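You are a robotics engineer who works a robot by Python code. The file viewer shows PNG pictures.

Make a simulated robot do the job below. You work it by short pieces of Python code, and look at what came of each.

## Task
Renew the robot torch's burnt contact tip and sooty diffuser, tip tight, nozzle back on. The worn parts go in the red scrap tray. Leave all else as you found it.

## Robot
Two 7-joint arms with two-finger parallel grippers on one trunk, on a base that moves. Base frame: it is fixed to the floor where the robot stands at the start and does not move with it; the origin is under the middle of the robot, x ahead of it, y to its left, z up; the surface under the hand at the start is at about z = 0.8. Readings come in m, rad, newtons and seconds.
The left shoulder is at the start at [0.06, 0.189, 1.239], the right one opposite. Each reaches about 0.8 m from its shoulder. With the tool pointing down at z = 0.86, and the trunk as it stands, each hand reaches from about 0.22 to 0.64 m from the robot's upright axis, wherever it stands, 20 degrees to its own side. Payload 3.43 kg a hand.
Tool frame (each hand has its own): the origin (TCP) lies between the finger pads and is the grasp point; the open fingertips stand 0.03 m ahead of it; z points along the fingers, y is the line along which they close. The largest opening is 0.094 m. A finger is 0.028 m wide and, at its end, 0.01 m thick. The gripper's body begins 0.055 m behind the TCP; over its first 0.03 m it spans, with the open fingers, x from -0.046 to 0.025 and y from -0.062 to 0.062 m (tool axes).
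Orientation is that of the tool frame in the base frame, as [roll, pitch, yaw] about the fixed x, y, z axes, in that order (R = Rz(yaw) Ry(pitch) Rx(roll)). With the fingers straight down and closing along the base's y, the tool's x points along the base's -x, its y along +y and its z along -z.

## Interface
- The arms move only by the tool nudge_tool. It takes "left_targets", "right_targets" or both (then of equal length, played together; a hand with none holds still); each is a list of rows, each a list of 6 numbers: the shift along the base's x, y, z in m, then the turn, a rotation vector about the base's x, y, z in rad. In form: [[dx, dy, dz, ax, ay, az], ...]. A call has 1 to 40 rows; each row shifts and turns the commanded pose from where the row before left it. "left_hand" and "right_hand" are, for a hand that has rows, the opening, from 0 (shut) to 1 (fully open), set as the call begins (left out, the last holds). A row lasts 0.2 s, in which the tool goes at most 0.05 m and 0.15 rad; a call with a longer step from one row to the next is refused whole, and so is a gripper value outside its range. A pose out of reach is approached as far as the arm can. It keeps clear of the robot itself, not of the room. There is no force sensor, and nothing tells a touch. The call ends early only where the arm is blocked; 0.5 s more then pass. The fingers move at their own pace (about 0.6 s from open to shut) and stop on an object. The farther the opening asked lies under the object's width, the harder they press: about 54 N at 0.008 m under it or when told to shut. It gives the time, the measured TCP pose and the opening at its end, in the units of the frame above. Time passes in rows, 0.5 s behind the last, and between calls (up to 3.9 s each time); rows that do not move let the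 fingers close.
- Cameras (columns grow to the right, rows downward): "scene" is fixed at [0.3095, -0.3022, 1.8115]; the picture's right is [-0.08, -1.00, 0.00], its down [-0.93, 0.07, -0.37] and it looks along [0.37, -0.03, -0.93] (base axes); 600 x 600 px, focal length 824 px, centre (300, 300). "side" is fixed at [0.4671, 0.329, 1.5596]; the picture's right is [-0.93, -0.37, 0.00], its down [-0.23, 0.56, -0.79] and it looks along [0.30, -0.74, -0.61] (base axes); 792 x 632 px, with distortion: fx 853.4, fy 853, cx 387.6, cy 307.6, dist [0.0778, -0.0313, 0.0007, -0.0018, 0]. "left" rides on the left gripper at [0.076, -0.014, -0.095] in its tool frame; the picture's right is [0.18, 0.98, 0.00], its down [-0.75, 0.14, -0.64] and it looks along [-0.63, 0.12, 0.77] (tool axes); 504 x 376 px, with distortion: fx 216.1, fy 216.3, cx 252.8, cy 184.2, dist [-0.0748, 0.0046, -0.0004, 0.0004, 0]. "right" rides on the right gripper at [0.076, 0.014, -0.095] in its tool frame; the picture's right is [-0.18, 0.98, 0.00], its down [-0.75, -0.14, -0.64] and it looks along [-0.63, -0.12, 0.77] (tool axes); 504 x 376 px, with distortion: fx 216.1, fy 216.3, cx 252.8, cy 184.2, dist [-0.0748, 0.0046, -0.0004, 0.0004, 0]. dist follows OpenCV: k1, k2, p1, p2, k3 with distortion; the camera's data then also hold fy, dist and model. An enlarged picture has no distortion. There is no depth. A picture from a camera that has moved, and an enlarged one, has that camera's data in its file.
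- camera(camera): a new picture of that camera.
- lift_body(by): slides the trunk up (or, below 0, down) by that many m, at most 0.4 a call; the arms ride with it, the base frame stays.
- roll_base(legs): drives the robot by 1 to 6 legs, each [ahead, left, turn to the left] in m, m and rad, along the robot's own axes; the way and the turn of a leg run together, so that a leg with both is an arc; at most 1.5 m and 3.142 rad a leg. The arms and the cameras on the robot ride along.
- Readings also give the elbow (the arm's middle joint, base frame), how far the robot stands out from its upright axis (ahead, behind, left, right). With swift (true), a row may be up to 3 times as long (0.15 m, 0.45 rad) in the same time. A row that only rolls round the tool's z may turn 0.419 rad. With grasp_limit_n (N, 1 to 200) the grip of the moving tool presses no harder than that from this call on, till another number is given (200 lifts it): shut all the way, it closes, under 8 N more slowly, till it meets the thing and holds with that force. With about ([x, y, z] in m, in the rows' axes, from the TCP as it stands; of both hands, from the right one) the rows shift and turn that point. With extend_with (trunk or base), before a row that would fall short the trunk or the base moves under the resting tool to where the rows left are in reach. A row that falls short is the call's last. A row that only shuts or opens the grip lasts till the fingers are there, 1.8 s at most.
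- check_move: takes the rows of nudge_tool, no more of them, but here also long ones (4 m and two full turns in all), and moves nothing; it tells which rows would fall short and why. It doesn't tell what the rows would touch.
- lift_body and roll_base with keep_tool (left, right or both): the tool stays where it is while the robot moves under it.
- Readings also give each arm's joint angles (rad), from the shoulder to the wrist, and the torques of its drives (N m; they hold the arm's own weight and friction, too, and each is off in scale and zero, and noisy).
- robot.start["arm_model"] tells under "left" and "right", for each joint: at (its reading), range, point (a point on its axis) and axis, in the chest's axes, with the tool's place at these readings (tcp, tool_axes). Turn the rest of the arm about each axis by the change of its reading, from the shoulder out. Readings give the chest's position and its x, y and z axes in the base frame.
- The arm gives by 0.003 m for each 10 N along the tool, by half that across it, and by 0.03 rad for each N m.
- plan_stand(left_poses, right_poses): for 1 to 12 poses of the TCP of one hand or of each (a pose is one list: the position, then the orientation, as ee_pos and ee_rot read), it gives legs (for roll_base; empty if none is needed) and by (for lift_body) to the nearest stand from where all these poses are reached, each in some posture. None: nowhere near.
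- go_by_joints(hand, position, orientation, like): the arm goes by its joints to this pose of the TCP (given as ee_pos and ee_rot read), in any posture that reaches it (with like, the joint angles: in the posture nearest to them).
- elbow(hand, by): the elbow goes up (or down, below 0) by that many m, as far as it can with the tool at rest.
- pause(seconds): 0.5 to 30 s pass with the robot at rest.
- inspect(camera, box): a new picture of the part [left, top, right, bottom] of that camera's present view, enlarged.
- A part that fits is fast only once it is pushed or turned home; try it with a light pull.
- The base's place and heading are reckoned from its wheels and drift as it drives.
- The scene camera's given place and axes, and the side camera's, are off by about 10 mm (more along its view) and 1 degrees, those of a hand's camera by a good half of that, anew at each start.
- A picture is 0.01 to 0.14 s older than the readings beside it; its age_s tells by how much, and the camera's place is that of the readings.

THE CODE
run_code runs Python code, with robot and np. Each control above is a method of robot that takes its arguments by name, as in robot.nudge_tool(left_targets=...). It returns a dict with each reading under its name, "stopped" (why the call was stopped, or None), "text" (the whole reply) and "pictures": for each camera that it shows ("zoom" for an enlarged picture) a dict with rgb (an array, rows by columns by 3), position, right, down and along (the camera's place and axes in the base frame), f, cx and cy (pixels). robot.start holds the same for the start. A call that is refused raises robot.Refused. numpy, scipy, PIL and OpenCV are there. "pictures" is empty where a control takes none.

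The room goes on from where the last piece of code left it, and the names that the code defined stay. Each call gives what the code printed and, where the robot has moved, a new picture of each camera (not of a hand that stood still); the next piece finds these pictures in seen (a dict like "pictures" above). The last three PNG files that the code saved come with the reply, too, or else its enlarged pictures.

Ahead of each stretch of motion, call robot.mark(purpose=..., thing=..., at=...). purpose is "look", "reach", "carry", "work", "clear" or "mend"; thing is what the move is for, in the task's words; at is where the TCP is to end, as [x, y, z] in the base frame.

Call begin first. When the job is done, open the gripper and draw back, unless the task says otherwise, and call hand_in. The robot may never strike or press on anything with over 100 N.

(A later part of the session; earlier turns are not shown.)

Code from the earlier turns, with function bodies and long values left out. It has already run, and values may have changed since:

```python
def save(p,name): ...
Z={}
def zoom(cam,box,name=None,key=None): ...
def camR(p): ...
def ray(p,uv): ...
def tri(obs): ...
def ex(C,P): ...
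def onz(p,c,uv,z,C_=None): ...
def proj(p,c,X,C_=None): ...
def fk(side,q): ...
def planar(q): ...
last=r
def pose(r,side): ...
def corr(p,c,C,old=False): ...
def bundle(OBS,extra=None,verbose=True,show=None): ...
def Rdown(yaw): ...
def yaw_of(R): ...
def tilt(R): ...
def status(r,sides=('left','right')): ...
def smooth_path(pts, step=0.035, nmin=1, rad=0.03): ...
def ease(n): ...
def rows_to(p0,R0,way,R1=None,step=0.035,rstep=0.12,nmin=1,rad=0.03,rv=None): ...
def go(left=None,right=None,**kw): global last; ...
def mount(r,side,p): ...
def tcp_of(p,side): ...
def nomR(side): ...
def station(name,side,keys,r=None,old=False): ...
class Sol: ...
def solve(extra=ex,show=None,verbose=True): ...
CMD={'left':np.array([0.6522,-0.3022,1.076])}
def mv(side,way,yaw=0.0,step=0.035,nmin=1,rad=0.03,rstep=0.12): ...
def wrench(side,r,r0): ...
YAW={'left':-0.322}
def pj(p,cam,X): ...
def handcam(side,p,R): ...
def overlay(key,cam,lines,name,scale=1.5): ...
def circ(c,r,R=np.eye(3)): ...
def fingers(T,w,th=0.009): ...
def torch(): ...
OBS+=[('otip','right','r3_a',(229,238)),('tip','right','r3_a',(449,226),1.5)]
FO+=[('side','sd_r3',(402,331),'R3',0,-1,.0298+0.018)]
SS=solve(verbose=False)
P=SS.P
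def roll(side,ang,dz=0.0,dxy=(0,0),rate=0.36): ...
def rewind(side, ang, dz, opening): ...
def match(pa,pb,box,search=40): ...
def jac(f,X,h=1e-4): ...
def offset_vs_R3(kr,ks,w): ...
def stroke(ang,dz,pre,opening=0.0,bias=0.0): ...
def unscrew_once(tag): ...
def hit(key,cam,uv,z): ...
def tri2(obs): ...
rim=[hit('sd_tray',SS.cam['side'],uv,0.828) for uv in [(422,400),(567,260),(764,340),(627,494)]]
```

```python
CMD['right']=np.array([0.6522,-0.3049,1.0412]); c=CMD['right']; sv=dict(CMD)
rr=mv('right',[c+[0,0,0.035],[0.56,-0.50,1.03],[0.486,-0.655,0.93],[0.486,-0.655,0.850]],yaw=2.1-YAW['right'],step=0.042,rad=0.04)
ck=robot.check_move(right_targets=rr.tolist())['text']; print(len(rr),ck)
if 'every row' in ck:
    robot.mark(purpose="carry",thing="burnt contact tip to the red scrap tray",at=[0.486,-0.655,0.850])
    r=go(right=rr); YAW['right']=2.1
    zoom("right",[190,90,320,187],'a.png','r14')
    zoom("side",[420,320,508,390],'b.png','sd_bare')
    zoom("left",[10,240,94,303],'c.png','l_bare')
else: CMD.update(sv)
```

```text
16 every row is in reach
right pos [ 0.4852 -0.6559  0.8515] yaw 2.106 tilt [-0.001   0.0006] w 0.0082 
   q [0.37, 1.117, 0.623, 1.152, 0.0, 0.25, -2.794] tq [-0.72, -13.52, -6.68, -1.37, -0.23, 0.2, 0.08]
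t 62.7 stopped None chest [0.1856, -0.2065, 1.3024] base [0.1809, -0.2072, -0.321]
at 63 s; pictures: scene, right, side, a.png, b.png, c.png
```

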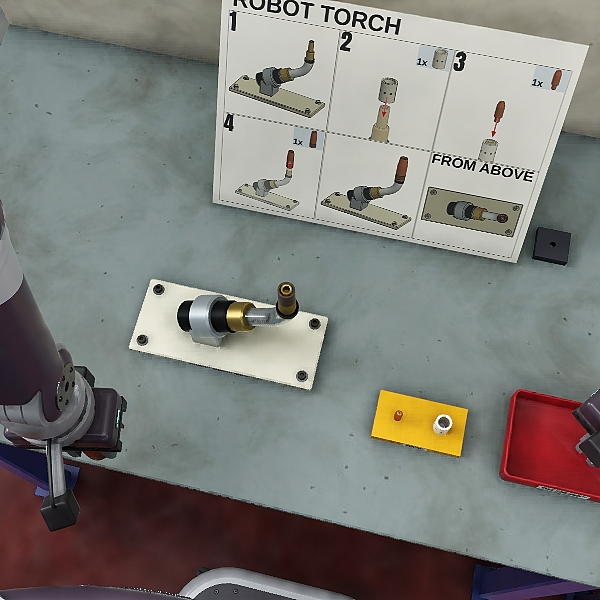

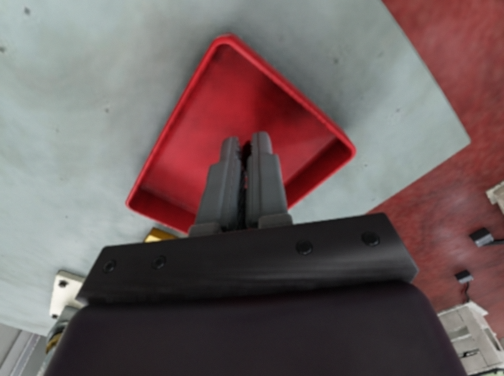

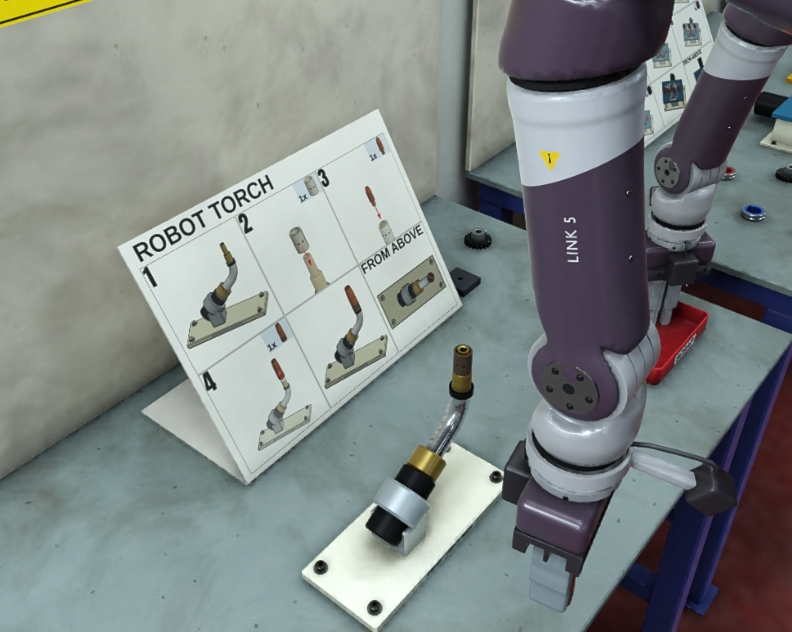

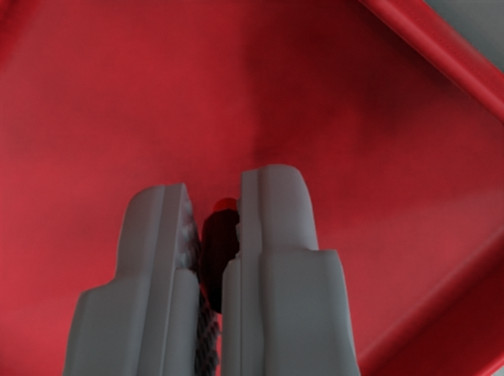

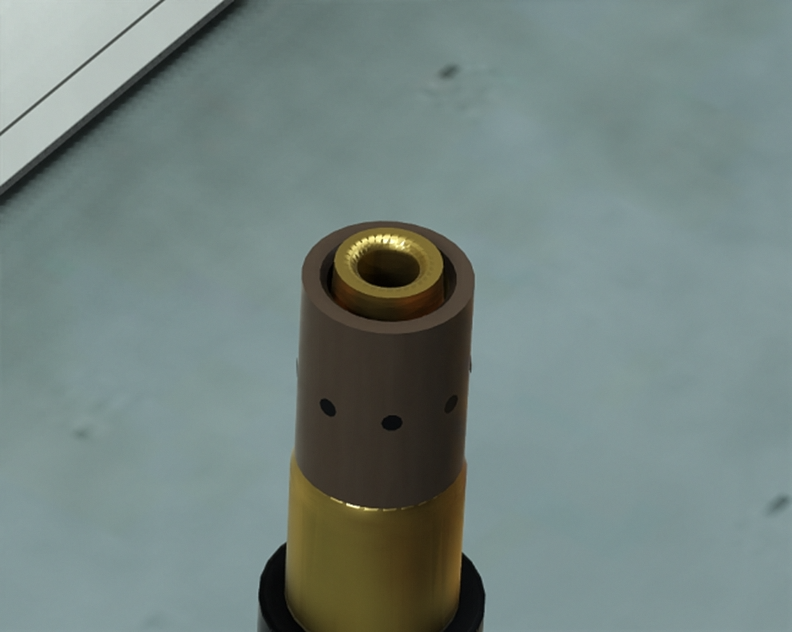

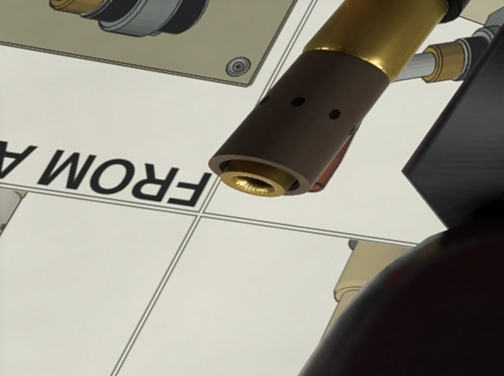

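```python
zoom("scene",[250,255,325,330],None,'sc_bare')
robot.mark(purpose="clear",thing="burnt contact tip in the scrap tray",at=[0.486,-0.655,0.92])
r=go(right=np.array([[0,0,-0.003,0,0,0],[0]*6]),right_hand=0.42); CMD['right']=CMD['right']+[0,0,-0.003]
AX=P['otip'][:2].copy(); c=CMD['right']; sv=dict(CMD)
rr=mv('right',[c+[0,0,0.09],[0.57,-0.48,1.05],[AX[0]-0.0004,AX[1],1.075],[AX[0]-0.0004,AX[1],1.0115]],yaw=3.0-YAW['right'],step=0.04,rad=0.03)
ck=robot.check_move(right_targets=rr.tolist())['text']; print(len(rr),ck); print((c+np.cumsum(rr[:,:3],0))[-7:].round(4))
if 'every row' in ck:
    robot.mark(purpose="reach",thing="sooty diffuser",at=[float(AX[0]),float(AX[1]),1.012])
    r=go(right=rr); YAW['right']=3.0; R_R15=last
    zoom("right",[190,110,320,207],'a.png','r15')
    zoom("side",[400,310,532,415],'b.png','sd15')
    zoom("scene",[490,380,600,510],'c.png')
else: CMD.update(sv)
```

```text
right pos [ 0.4867 -0.6552  0.8477] yaw 2.097 tilt [-0.0025  0.0032] w 0.0391 
   q [0.365, 1.127, 0.623, 1.147, 0.0, 0.25, -2.784] tq [-1.09, -13.94, -6.58, -1.15, -0.1, 0.1, 0.05]
t 64.0 stopped None chest [0.1857, -0.2065, 1.3024] base [0.1809, -0.2072, -0.321]
18 every row is in reach
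[[ 0.6022 -0.4117  1.0598]
 [ 0.6174 -0.3795  1.0644]
 [ 0.6326 -0.3473  1.069 ]
 [ 0.6477 -0.3153  1.0688]
 [ 0.6523 -0.3054  1.0423]
 [ 0.6523 -0.3054  1.0219]
 [ 0.6523 -0.3054  1.0115]]
right pos [ 0.6517 -0.3048  1.0129] yaw 2.997 tilt [ 0.0015 -0.0038] w 0.0391 
   q [-0.531, 0.88, 0.435, 1.164, -0.012, 0.661, -2.777] tq [-0.82, -15.42, -8.62, -2.39, -0.21, 0.04, -0.07]
t 68.6 stopped None chest [0.1864, -0.2066, 1.3021] base [0.1809, -0.2072, -0.321]
at 69 s; pictures: scene, right, side, a.png, b.png, c.png
```

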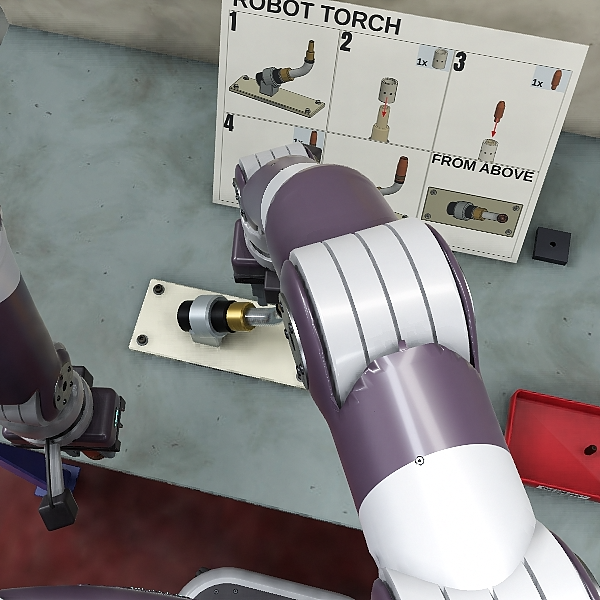

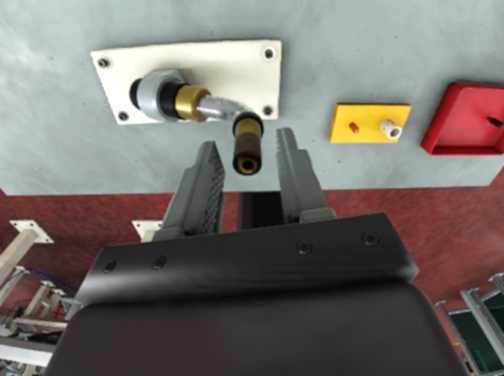

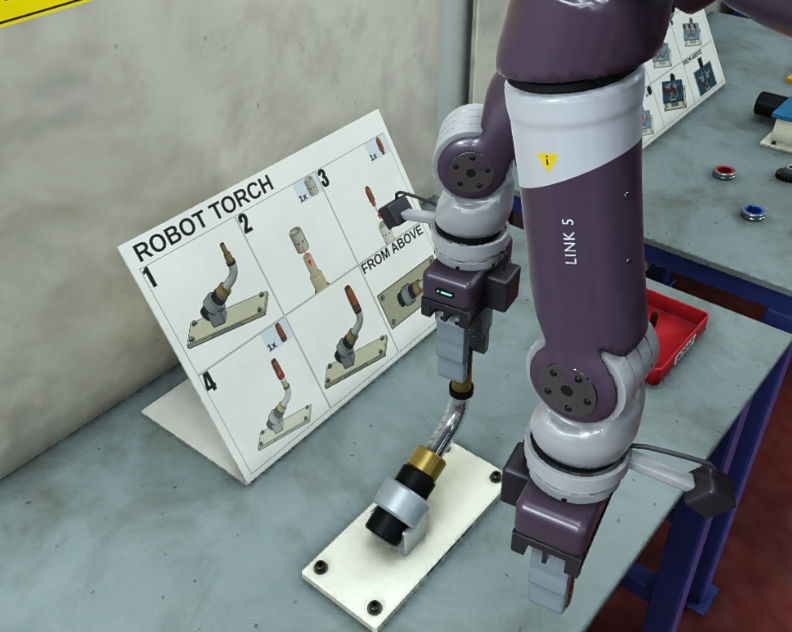

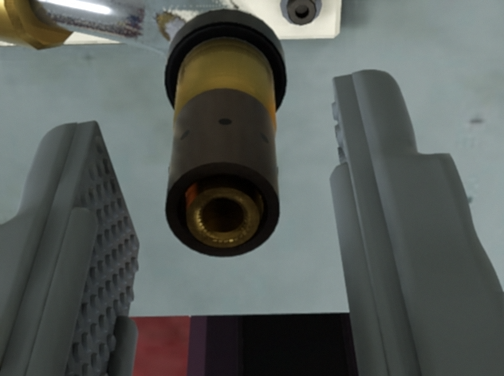

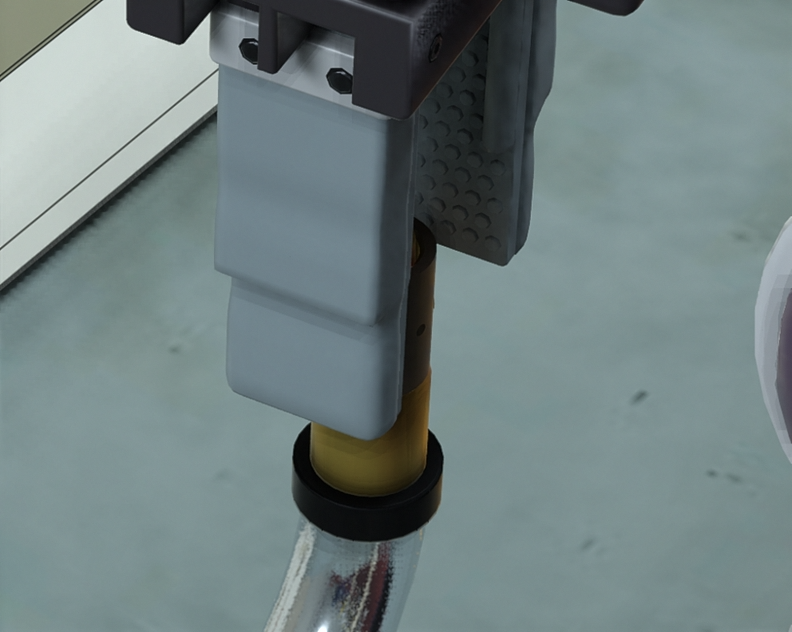

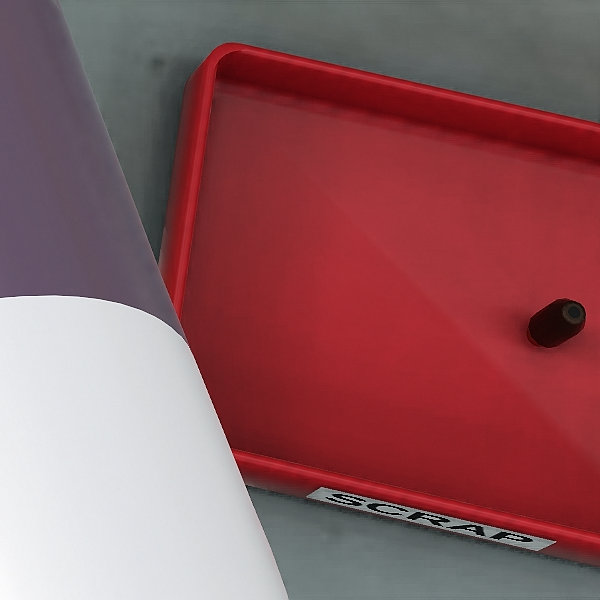

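```python
zoom("right",[325,88,415,155],'a.png','r15b')
zoom("right",[85,25,295,135],'b.png','r15c')
station('R15','right',['r15','r15b','r15c'],R_R15)
OBS+=[('hold','side','sd_bare',(389,262)),('hold','right','r15',(223,217)),('bTR','right','r15',(301,10))][:2]
FO+=[('side','sd15',(506,266),'R15',-1,1,.0391),('right','r15',(96,120),'R15',1,-1,.0391),('right','r15',(139,246),'R15',-1,-1,.0391),('right','r15',(333,76),'R15',1,1,.0391)]
save(Z['sc_bare'],'c.png')
```

```text
at 69 s; pictures: a.png, b.png, c.png
```

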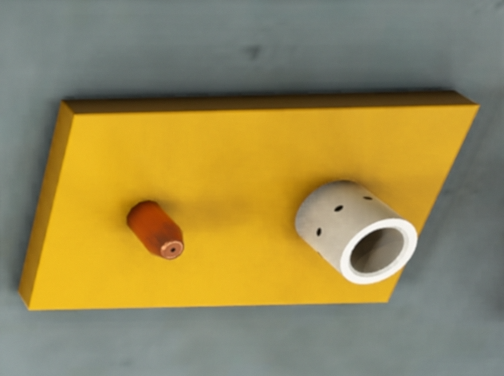

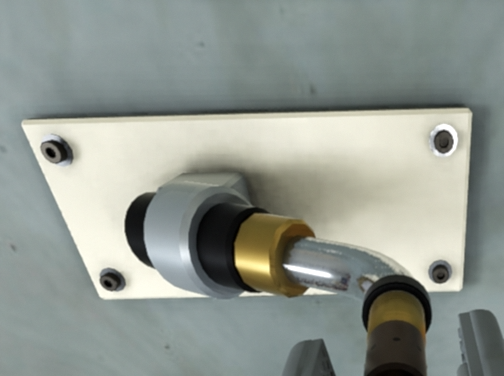

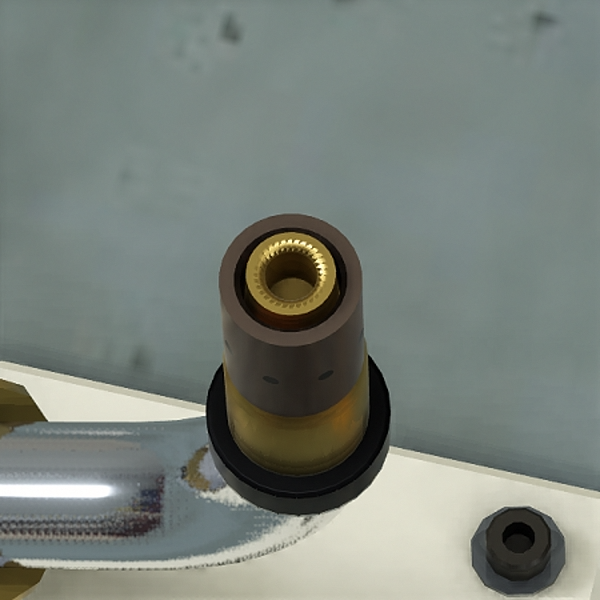

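```python
OBS+=[('hold','scene','sc_bare',(291,273)),('yTL','right','r15b',(73,114)),('yTR','right','r15b',(480,104)),('yBR','right','r15b',(388,302)),('yBL','right','r15b',(29,310)),('tip','right','r15b',(172.5,250)),('dif','right','r15b',(379,251)),
('bTL','right','r15c',(50,152)),('bBL','right','r15c',(109,283)),('bTR','right','r15c',(445,143)),('bBR','right','r15c',(441,275))]
SS=solve(show=['noz','otip','hold','tip','dif','yTL','bTL']); P=SS.P
print('holder minus TCP',((P['hold']-SS.T['R15'][0])*1000).round(1), CMD['right'])
```

```text
scene [-10.3  -0.8  -0.3] [ 0.07 -0.55 -0.25] sd [1.7 1.8 1.6]
side [ 4.5  1.9 -1.7] [-0.42 -1.08  0.42] sd [1.6 1.4 1.6]
left [-0.5  0.7 -3.4] [-0.35 -0.04 -0.29] sd [0.3 0.5 0.7]
right [ 2.9  0.9 -2.7] [ 0.11 -0.1   0.4 ] sd [0.3 0.5 0.7]
odo [ 3.6 -3.8  0. ] [-0.   -0.   -0.81] sd [0.9 1.1 0.1]
finger [-0.52  1.01  0.06]
L0 [ 0.4205 -0.0112  1.1838] d [ 0.8 -0.3  0.  -1.1  0.7  0.4] tilt [-0.002   0.0006]
R0 [ 0.3759 -0.4629  1.143 ] d [-0.8  0.1  0.5  1.5 -0.9  1.1] tilt [-0.0006  0.0031]
L1 [ 0.5749 -0.3445  1.2432] d [ 0.8 -1.1  0.7 -0.8 -2.6  0.9] tilt [-0.0013  0.0035]
R1 [ 0.4    -0.7603  1.1989] d [ 0.9 -0.1 -0.1 -2.  -0.1 -1.1] tilt [-0.0026  0.004 ]
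L2 [ 0.6521 -0.3026  1.0767] d [-0.4 -0.   0.8 -0.1  1.3  0.5] tilt [-0.0014 -0.0011]
L3 [ 0.6535 -0.3057  0.9942] d [ 0.  -0.5 -0.4  0.1 -0.2  0.1] tilt [ 0.0001 -0.    ]
L4 [ 0.6533 -0.3062  1.0843] d [ 0.2  0.2 -0.5 -0.2 -0.4 -0.7] tilt [ 0.0046 -0.0046]
R2 [ 0.6519 -0.3046  1.0695] d [ 0.1  0.6 -1.   0.3 -0.4 -0.1] tilt [ 0.0016 -0.0022]
L5 [ 0.5107 -0.0946  0.9987] d [ 0.1  0.2 -0.1  0.5 -0.3 -0.3] tilt [-0.002  -0.0028]
R3 [ 0.6528 -0.3052  1.0303] d [-0.9 -0.   0.3  0.   0.1  0. ] tilt [-0.0005 -0.0037]
R15 [ 0.6519 -0.3059  1.0126] d [ 0.   0.2  0.1  0.6 -0.8 -0.5] tilt [ 0.0027 -0.0048]
bTL [ 0.745  -0.1399  0.8164] [0.6 0.6 0.9]
dif [ 0.5315 -0.4827  0.8365] [0.5 0.5 0.9]
hold [ 0.6528 -0.3055  0.9992] [0.3 0.4 0.7]
noz [ 0.6526 -0.3055  1.024 ] [0.4 0.3 0.7]
otip [ 0.6527 -0.3055  1.0216] [0.3 0.3 0.7]
tip [ 0.5484 -0.4313  0.8325] [0.4 0.4 0.9]
yTL [ 0.5852 -0.4146  0.8104] [0.4 0.4 0.9]
rms 0.7663565459918628
  big ('noz', 'left', 'l0_a', (189, 313)) [2.6 0.4]
  big ('bTR', 'left', 'l0_a', (276, 217)) [-2.4  1.1]
  big ('bTL', 'left', 'l2_b', (371, 292)) [2.5 1.2]
  big ('bBR', 'left', 'l5_b', (386, 246)) [1.  2.4]
holder minus TCP [  0.9   0.4 -13.4] [ 0.6523182  -0.30541687  1.0115    ]
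at 69 s; pictures: none, as the robot has not moved
```

```python
robot.mark(purpose="work",thing="sooty diffuser: slide it off the holder",at=[0.6527,-0.3053,1.046])
r=go(right=np.array([[0.0004,0.0001,0,0,0,0]]),right_hand=0.0,grasp_limit_n=25); CMD['right']=CMD['right']+[0.0004,0.0001,0]
r=go(right=np.zeros((1,6)))if last['right_grip_width']>0.0205 else r
zoom("right",[190,110,320,207],None,'r16'); zoom("side",[400,310,532,415],None,'sd16')
b=last; c=CMD['right']
r=go(right=mv('right',[c+[0,0,0.034]],step=0.009)); print(wrench('right',last,b))
R_R17=last
zoom("right",[205,100,289,190],'a.png','r17'); zoom("side",[420,310,508,380],'b.png','sd17'); zoom("left",[10,245,94,308],'c.png','l17')
```

```text
right pos [ 0.652  -0.3046  1.0132] yaw 2.997 tilt [ 0.0037 -0.0022] w 0.0183 
   q [-0.529, 0.88, 0.433, 1.164, -0.003, 0.661, -2.784] tq [0.08, -14.01, -8.79, -2.9, -0.23, 0.45, -0.01]
t 70.3 stopped None chest [0.1862, -0.2064, 1.3021] base [0.1809, -0.2072, -0.321]
right pos [ 0.6539 -0.306   1.0463] yaw 2.998 tilt [ 0.0006 -0.0027] w 0.0183 
   q [-0.527, 0.808, 0.417, 1.196, -0.003, 0.719, -2.786] tq [-0.84, -14.05, -9.18, -3.7, -0.17, 0.16, 0.01]
t 71.7 stopped None chest [0.1863, -0.2067, 1.3021] base [0.1809, -0.2072, -0.321]
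[ 2.23  2.29 -0.73 -0.33  0.18 -0.02]
at 72 s; pictures: scene, right, side, a.png, b.png, c.png
```

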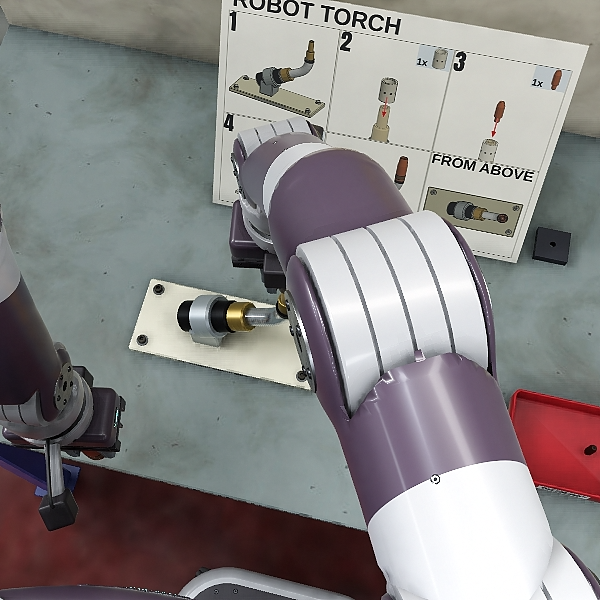

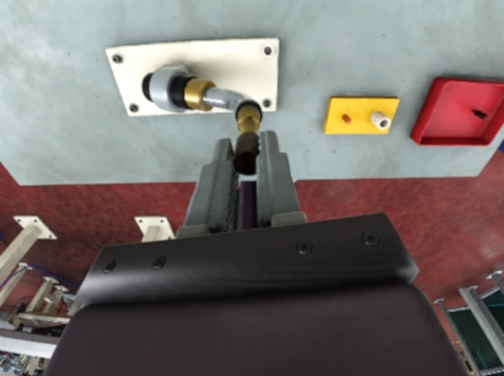

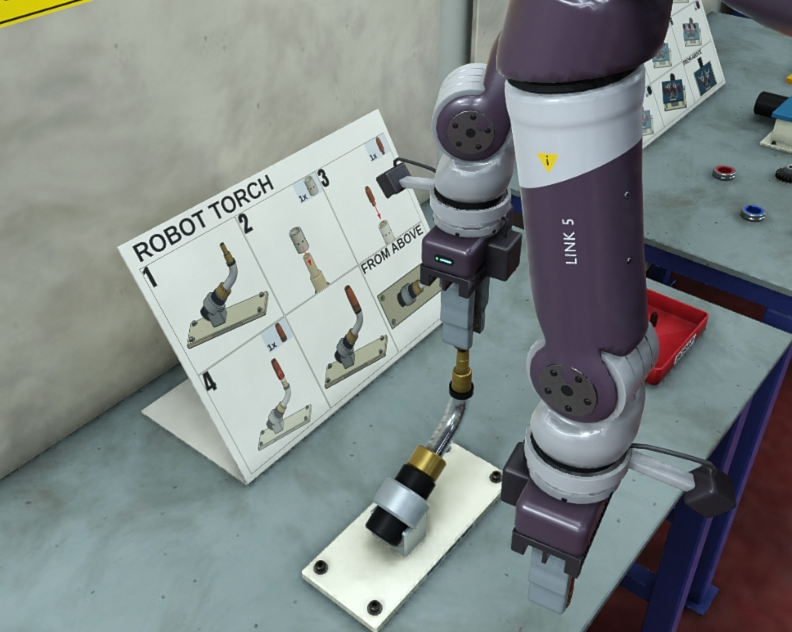

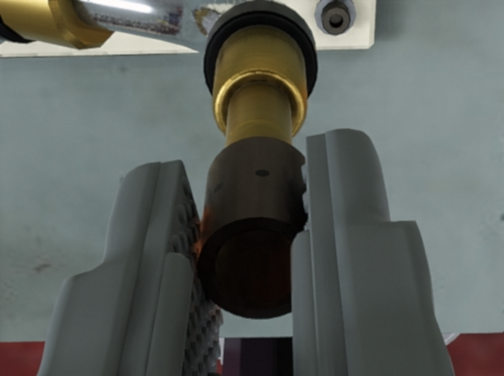

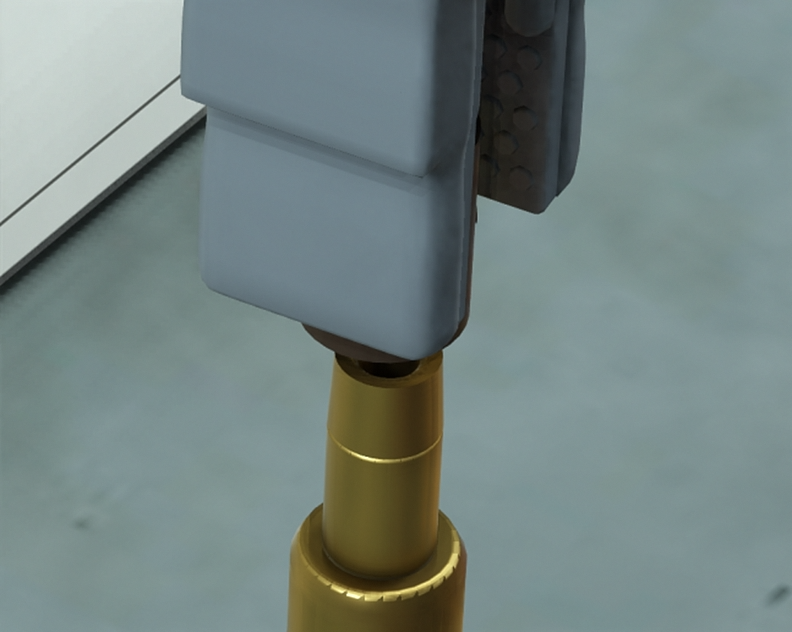

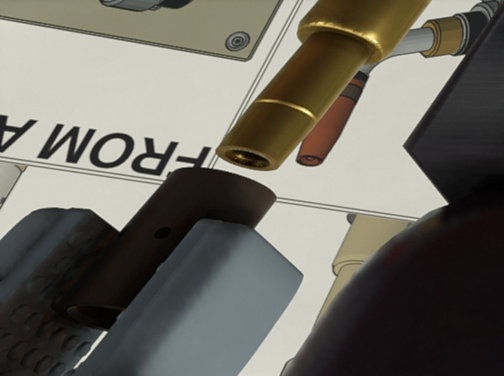

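```python
DIF_OUT=CMD['right'].copy(); c=CMD['right']; sv=dict(CMD)
rr=mv('right',[c+[0,0,0.022],[0.57,-0.47,1.03],[0.501,-0.608,0.93],[0.501,-0.608,0.8455]],yaw=2.25-YAW['right'],step=0.042,rad=0.04)
ck=robot.check_move(right_targets=rr.tolist())['text']; print(len(rr),ck)
if 'every row' in ck:
    robot.mark(purpose="carry",thing="sooty diffuser to the red scrap tray",at=[0.501,-0.608,0.846])
    r=go(right=rr); YAW['right']=2.25
    zoom("right",[190,90,320,187],'a.png','r18')
    zoom("side",[420,320,508,390],'b.png','sd_post')
    zoom("left",[10,245,94,308],'c.png','l_post')
else: CMD.update(sv)
```

```text
14 every row is in reach
right pos [ 0.5022 -0.6084  0.8454] yaw 2.251 tilt [-0.002  -0.0016] w 0.0183 
   q [0.244, 1.103, 0.661, 1.178, -0.017, 0.199, -2.8] tq [-0.91, -14.08, -6.45, -1.3, -0.31, 0.23, 0.05]
t 75.7 stopped None chest [0.185, -0.2076, 1.3026] base [0.1809, -0.2072, -0.321]
at 76 s; pictures: scene, right, side, a.png, b.png, c.png
```

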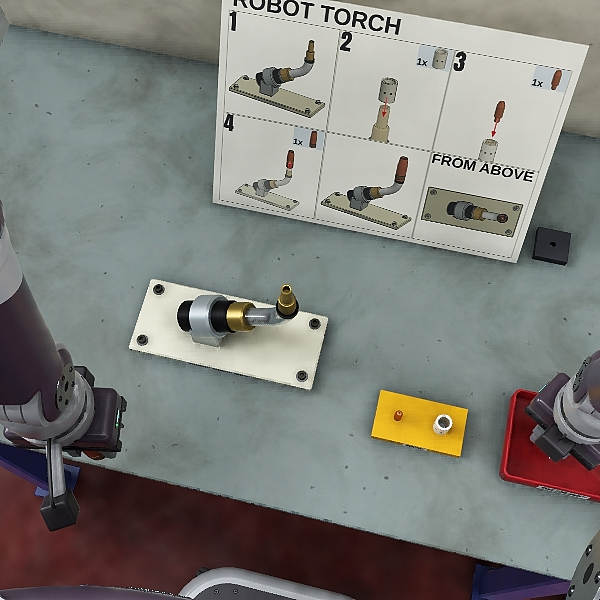

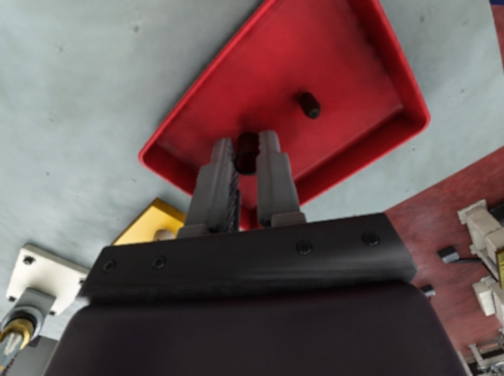

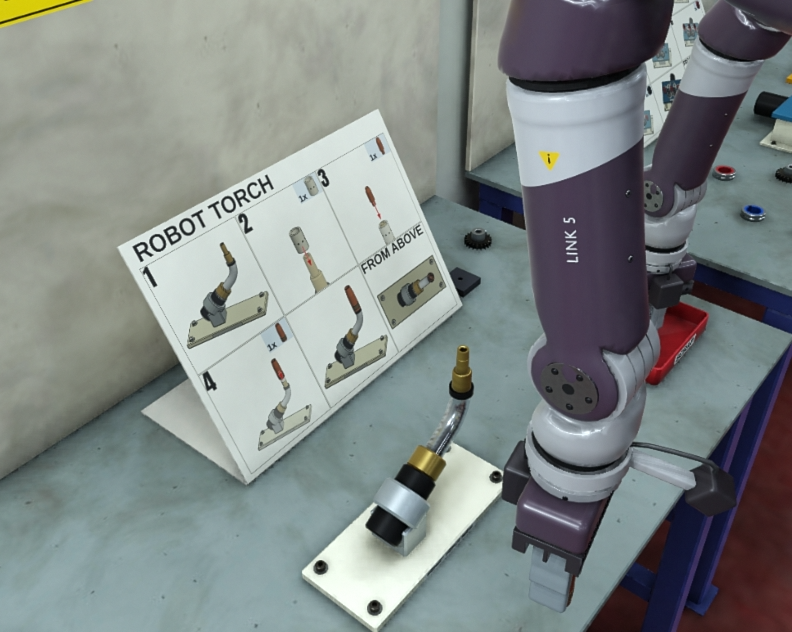

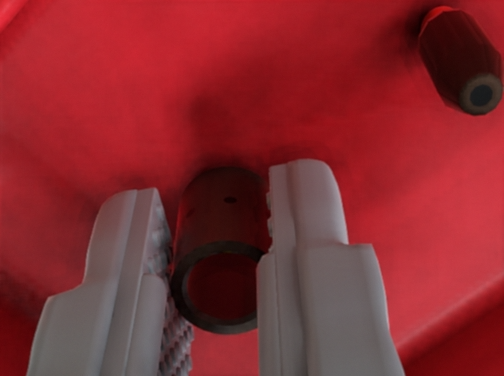

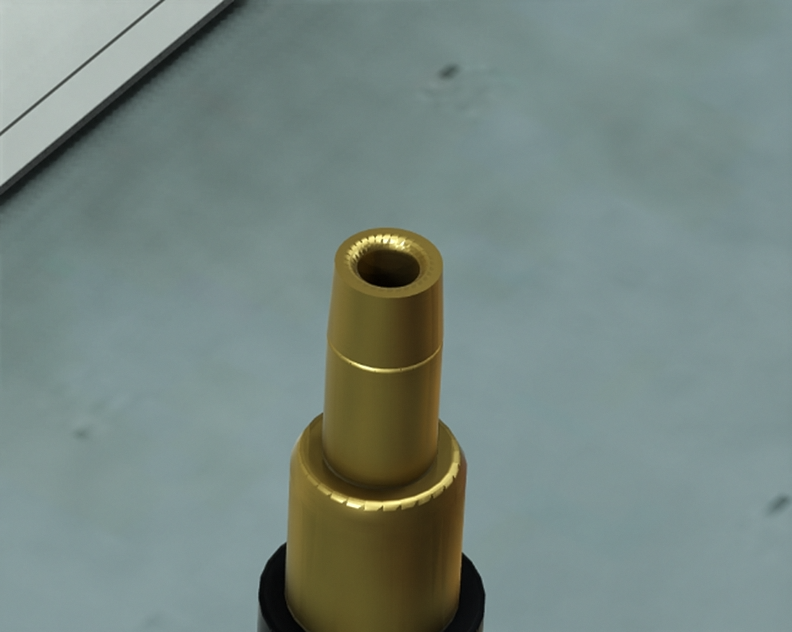

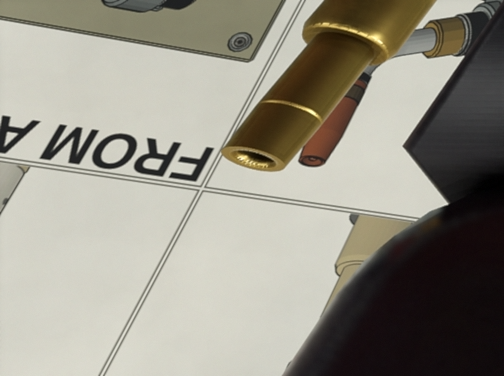

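```python
robot.mark(purpose="clear",thing="sooty diffuser in the scrap tray",at=[0.501,-0.608,0.90])
r=go(right=np.zeros((1,6)),right_hand=0.40)
c=CMD['right']; sv=dict(CMD); D_=P['dif']
rr=mv('right',[c+[0,0,0.065],[D_[0]-0.0003,D_[1]+0.0003,0.91],[D_[0]-0.0003,D_[1]+0.0003,0.854]],yaw=2.6-YAW['right'],step=0.028,rad=0.03)
ck=robot.check_move(right_targets=rr.tolist())['text']; print(len(rr),ck); print((c+np.cumsum(rr[:,:3],0)).round(4))
if 'every row' in ck:
    robot.mark(purpose="reach",thing="new diffuser",at=[float(D_[0]),float(D_[1]),0.854])
    r=go(right=rr); YAW['right']=2.6; R_R19=last
    zoom("right",[190,110,320,207],'a.png','r19')
    zoom("right",[130,70,330,220],'b.png','r19b')
    zoom("scene",[370,375,470,475],'c.png','sc19')
else: CMD.update(sv)
```

```text
right pos [ 0.5023 -0.6081  0.8456] yaw 2.251 tilt [-0.0042 -0.0021] w 0.0371 
   q [0.244, 1.101, 0.66, 1.18, -0.019, 0.201, -2.798] tq [-0.99, -13.51, -6.27, -1.3, -0.18, 0.0, 0.04]
t 76.5 stopped None chest [0.185, -0.2076, 1.3026] base [0.1809, -0.2072, -0.321]
11 every row is in reach
[[ 0.501  -0.608   0.8546]
 [ 0.501  -0.608   0.8748]
 [ 0.502  -0.604   0.8983]
 [ 0.5067 -0.5845  0.9101]
 [ 0.5123 -0.561   0.9103]
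 [ 0.518  -0.5374  0.9102]
 [ 0.5236 -0.5138  0.9101]
 [ 0.5291 -0.4913  0.9048]
 [ 0.5312 -0.4825  0.8833]
 [ 0.5312 -0.4824  0.8631]
 [ 0.5312 -0.4824  0.854 ]]
right pos [ 0.5299 -0.4822  0.8545] yaw 2.602 tilt [-0.0001 -0.0041] w 0.0371 
   q [-0.105, 1.023, 0.716, 1.272, -0.028, 0.129, -2.789] tq [-0.49, -12.66, -6.63, -0.56, -0.13, 0.06, 0.04]
t 79.3 stopped None chest [0.1858, -0.2067, 1.3016] base [0.1809, -0.2072, -0.32]
at 79 s; pictures: scene, right, side, a.png, b.png, c.png
```

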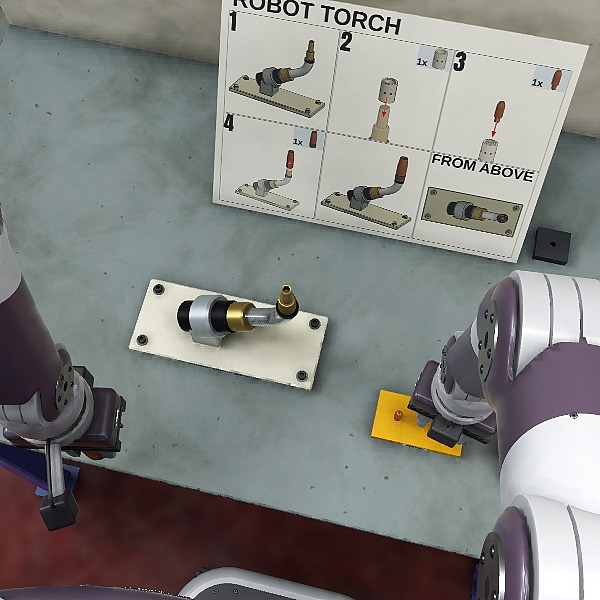

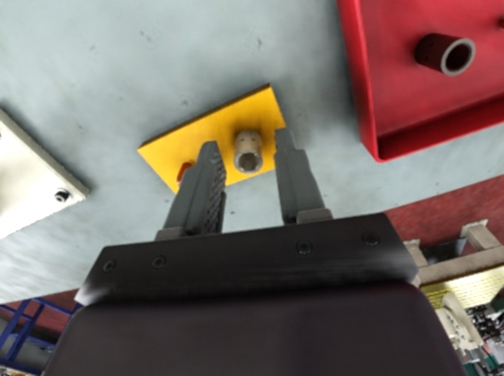

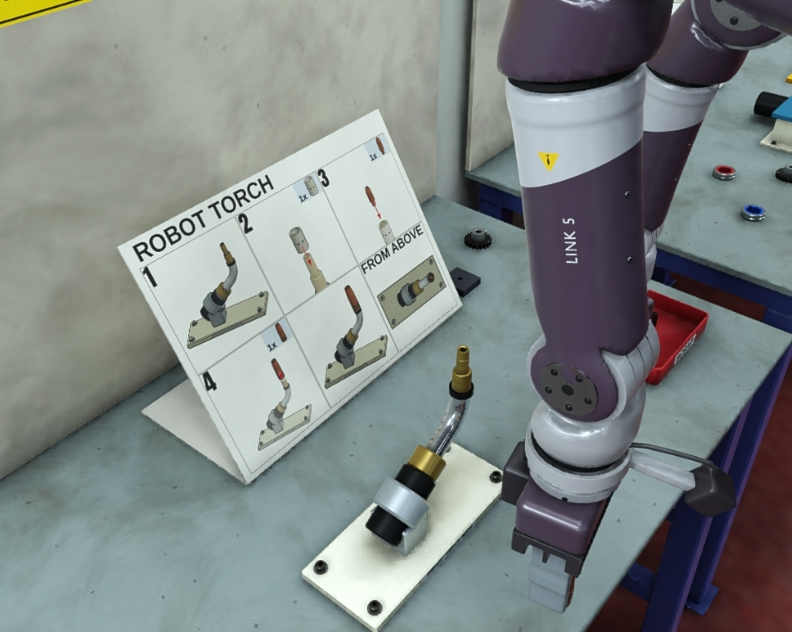

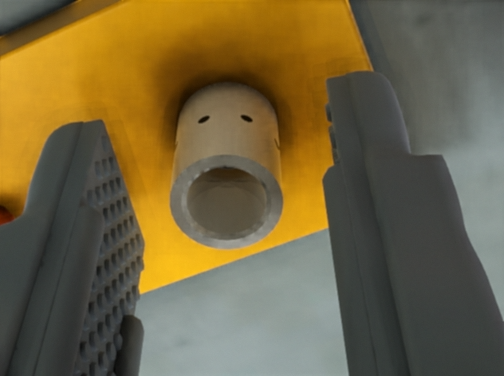

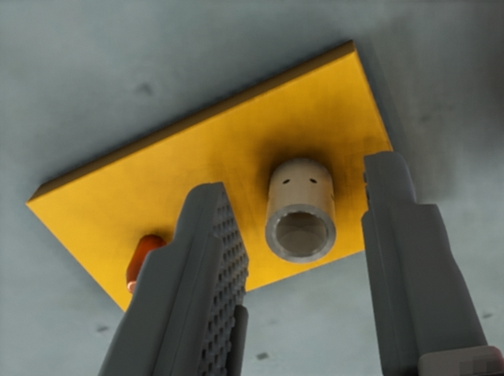

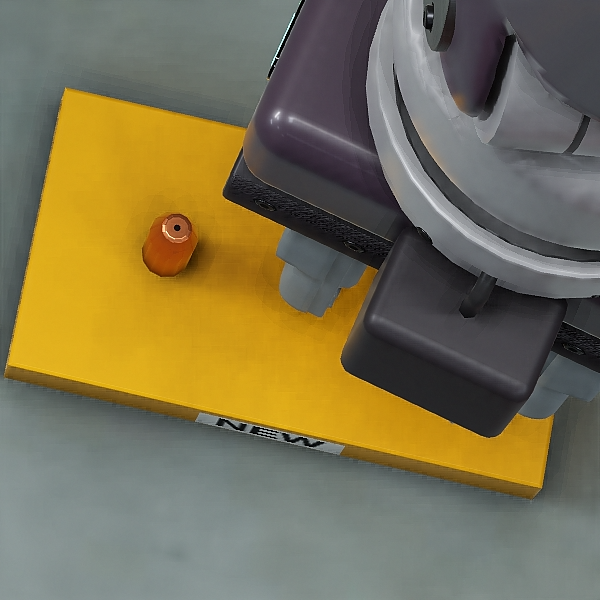

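```python
def intool(key,uv,ztool,side='right'):
    o,Rm=SS.mt[side]; d=Rm@ray(Z[key],uv); return o+d*(ztool-o[2])/d[2]
print('new diffuser in tool',(intool('r19',(227,202),0.018)*1000).round(1),'old',(intool('r15',(223,207),0.0158)*1000).round(1))
station('R19','right',['r19','r19b'],R_R19)
OBS+=[('dif','right','r19',(227,202)),('yTL','right','r19b',(26,205)),('yTR','right','r19b',(356,52))]
r=go(right=np.zeros((1,6)),right_hand=0.0,grasp_limit_n=25)
zoom("right",[190,110,320,207],'a.png','r20')
b=last; c=CMD['right']
robot.mark(purpose="carry",thing="new diffuser onto the torch's holder",at=[0.6527,-0.3054,1.014])
r=go(right=mv('right',[c+[0,0,0.025]],step=0.009)); print(wrench('right',last,b))
zoom("right",[190,100,320,197],'b.png','r21')
zoom("scene",[370,375,470,475],'c.png','sc21')
```

```text
new diffuser in tool [ 0.6 -0.1 18. ] old [ 1.2 -0.6 15.8]
right pos [ 0.5317 -0.4821  0.8565] yaw 2.602 tilt [ 0.0026 -0.0034] w 0.0183 
   q [-0.105, 1.021, 0.716, 1.274, -0.024, 0.129, -2.791] tq [-1.51, -13.07, -6.38, -1.07, -0.2, 0.05, 0.01]
t 80.9 stopped None chest [0.1857, -0.2067, 1.3016] base [0.1809, -0.2072, -0.321]
right pos [ 0.5308 -0.4819  0.8816] yaw 2.602 tilt [-0.0001 -0.0041] w 0.0183 
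   q [-0.105, 0.934, 0.721, 1.34, -0.023, 0.147, -2.793] tq [-1.58, -12.55, -6.32, -0.96, -0.26, 0.07, 0.05]
t 82.2 stopped None chest [0.1857, -0.2067, 1.3016] base [0.1809, -0.2072, -0.321]
[ 0.2  -0.13 -1.06 -0.31  0.13 -0.02]
at 82 s; pictures: scene, right, side, a.png, b.png, c.png
```

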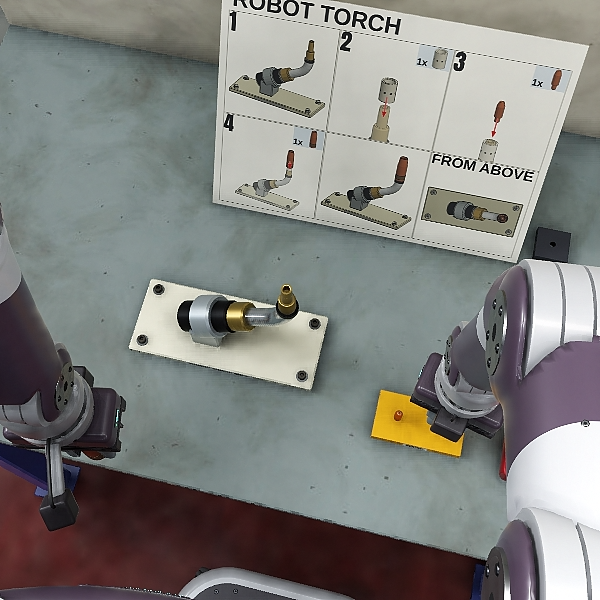

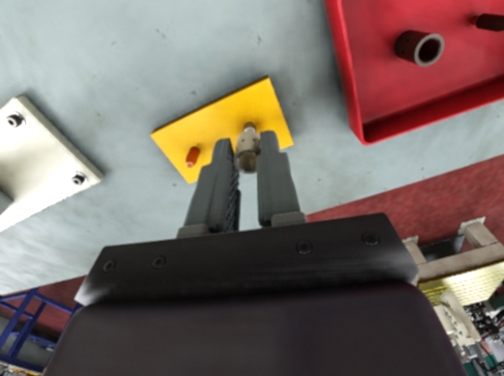

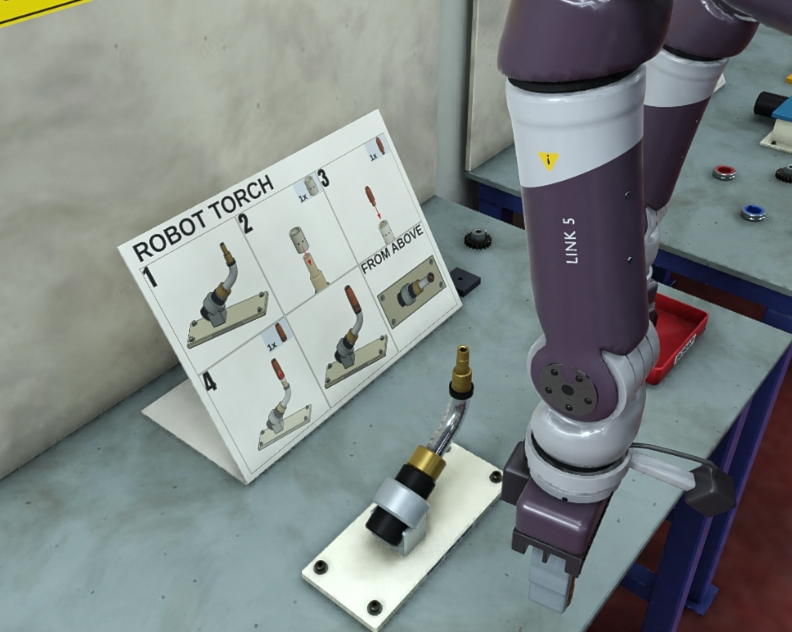

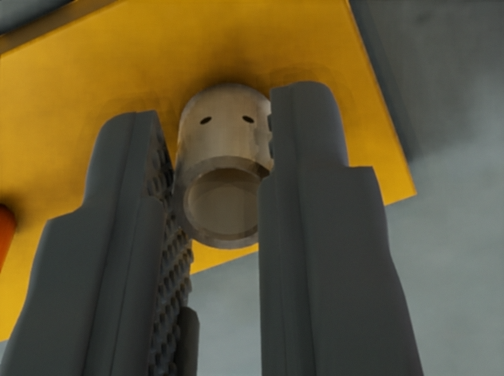

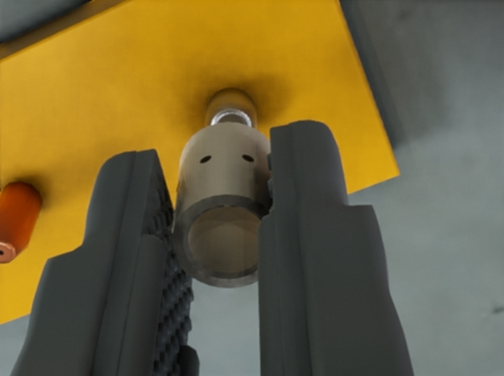

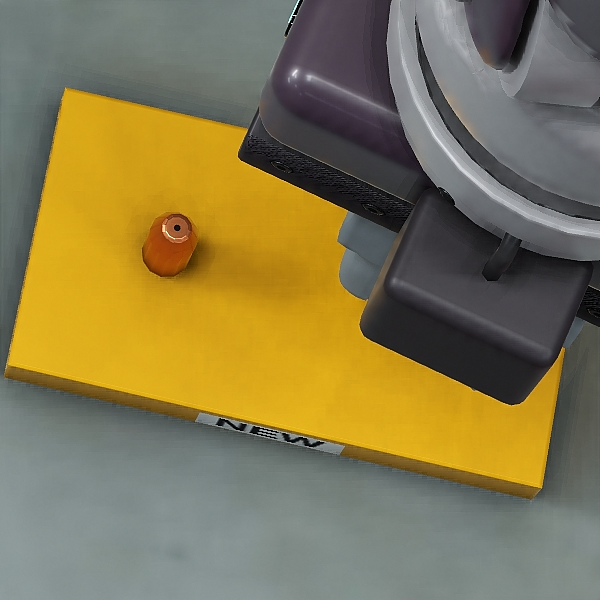

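```python
c=CMD['right']; sv=dict(CMD); H=P['hold']
rr=mv('right',[c+[0,0,0.04],[0.585,-0.405,1.07],[H[0]-0.0003,H[1],1.08],[H[0]-0.0003,H[1],1.048]],yaw=3.0-YAW['right'],step=0.035,rad=0.04)
ck=robot.check_move(right_targets=rr.tolist())['text']; print(len(rr),ck); print((c+np.cumsum(rr[:,:3],0)).round(4))
if 'every row' in ck:
    r=go(right=rr); YAW['right']=3.0; R_R22=last
    zoom("right",[205,100,289,190],'a.png','r22'); zoom("side",[420,310,508,380],'b.png','sd22'); zoom("left",[10,245,94,308],'c.png','l22')
else: CMD.update(sv)
```

```text
13 every row is in reach
[[ 0.5312 -0.4824  0.89  ]
 [ 0.532  -0.4813  0.9132]
 [ 0.5395 -0.4705  0.9423]
 [ 0.5492 -0.4566  0.9695]
 [ 0.5589 -0.4426  0.9967]
 [ 0.5686 -0.4286  1.0239]
 [ 0.5791 -0.4135  1.0501]
 [ 0.594  -0.3917  1.0679]
 [ 0.6116 -0.3658  1.0739]
 [ 0.6296 -0.3393  1.0766]
 [ 0.6475 -0.3129  1.0782]
 [ 0.6525 -0.3055  1.059 ]
 [ 0.6525 -0.3055  1.048 ]]
right pos [ 0.6526 -0.3051  1.0477] yaw 3.001 tilt [-0.0025 -0.0033] w 0.0183 
   q [-0.529, 0.808, 0.412, 1.201, -0.003, 0.721, -2.789] tq [-0.58, -14.85, -8.57, -2.93, -0.18, 0.05, -0.04]
t 86.0 stopped None chest [0.1864, -0.2057, 1.3029] base [0.1809, -0.2072, -0.321]
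at 86 s; pictures: scene, right, side, a.png, b.png, c.png
```

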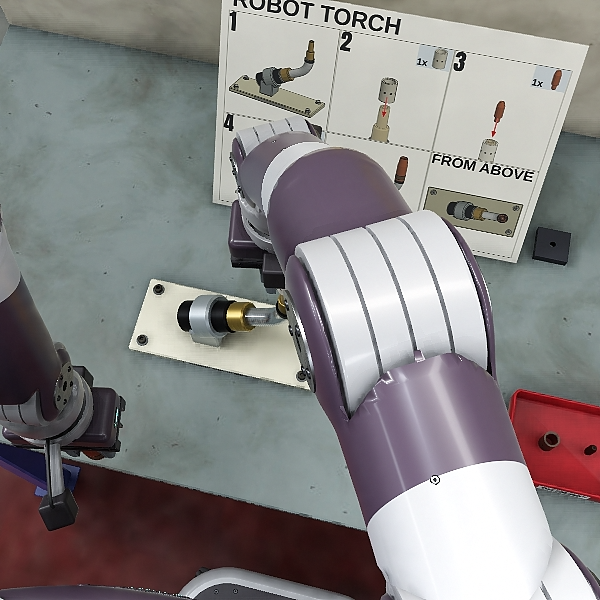

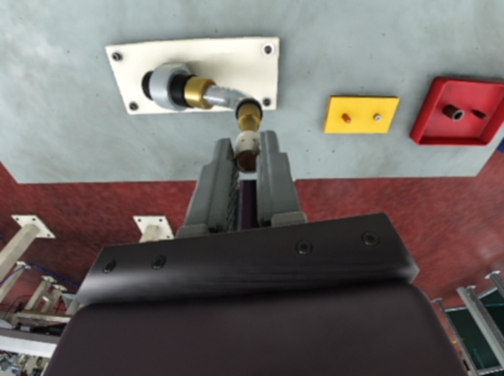

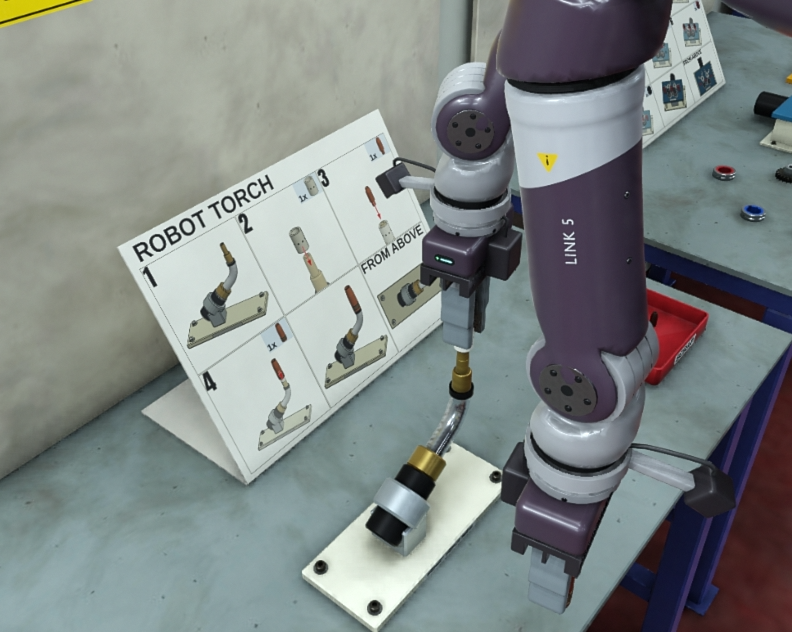

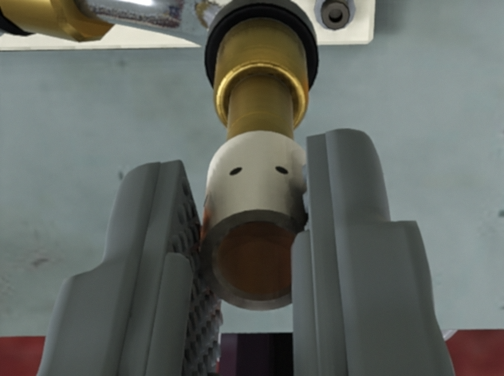

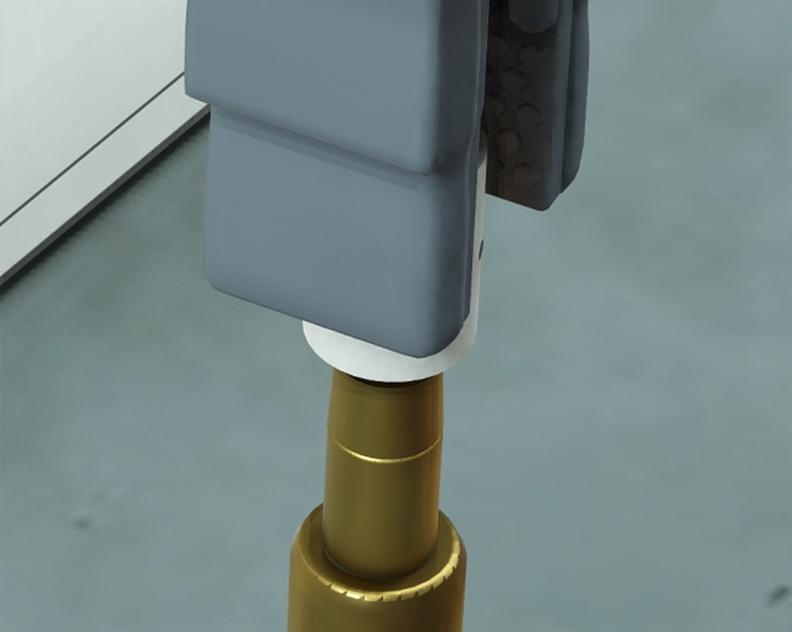

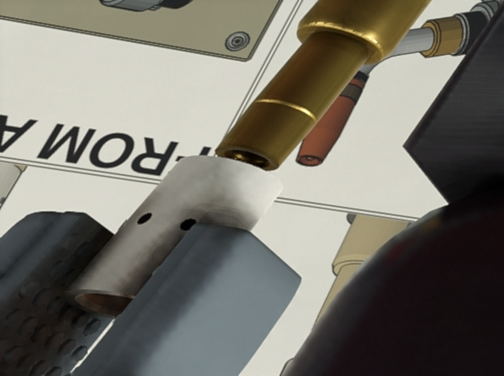

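```python
b=last; c=CMD['right']
r=go(right=mv('right',[c+[0,0,-0.012]],step=0.005)); w=wrench('right',last,b); print(w)
if w[2]>-8 and last['right_ee_pos'][2]<1.0395:
    r=go(right=mv('right',[[c[0],c[1],1.0138]],step=0.008)); print(wrench('right',last,b))
zoom("right",[205,100,289,190],'a.png','r23'); zoom("side",[420,320,508,390],'b.png','sd23'); zoom("left",[10,235,94,298],'c.png','l23')
```

```text
right pos [ 0.6531 -0.3055  1.0367] yaw 3.001 tilt [-0.0025 -0.0033] w 0.0183 
   q [-0.529, 0.833, 0.419, 1.189, -0.003, 0.703, -2.791] tq [-0.23, -14.63, -8.41, -2.76, -0.14, 0.11, -0.03]
t 87.1 stopped None chest [0.1865, -0.2057, 1.3029] base [0.1809, -0.2072, -0.321]
[-0.13 -0.65 -0.23  0.16  0.04 -0.01]
right pos [ 0.6528 -0.3052  1.0171] yaw 3.001 tilt [-0.0025 -0.0033] w 0.0183 
   q [-0.531, 0.878, 0.428, 1.166, -0.005, 0.67, -2.787] tq [-1.43, -15.03, -7.98, -2.55, -0.17, 0.3, 0.06]
t 88.1 stopped None chest [0.1867, -0.2058, 1.3029] base [0.1809, -0.2072, -0.321]
[-2.12  1.31  0.56 -0.41 -0.21 -0.09]
at 88 s; pictures: scene, right, side, a.png, b.png, c.png
```

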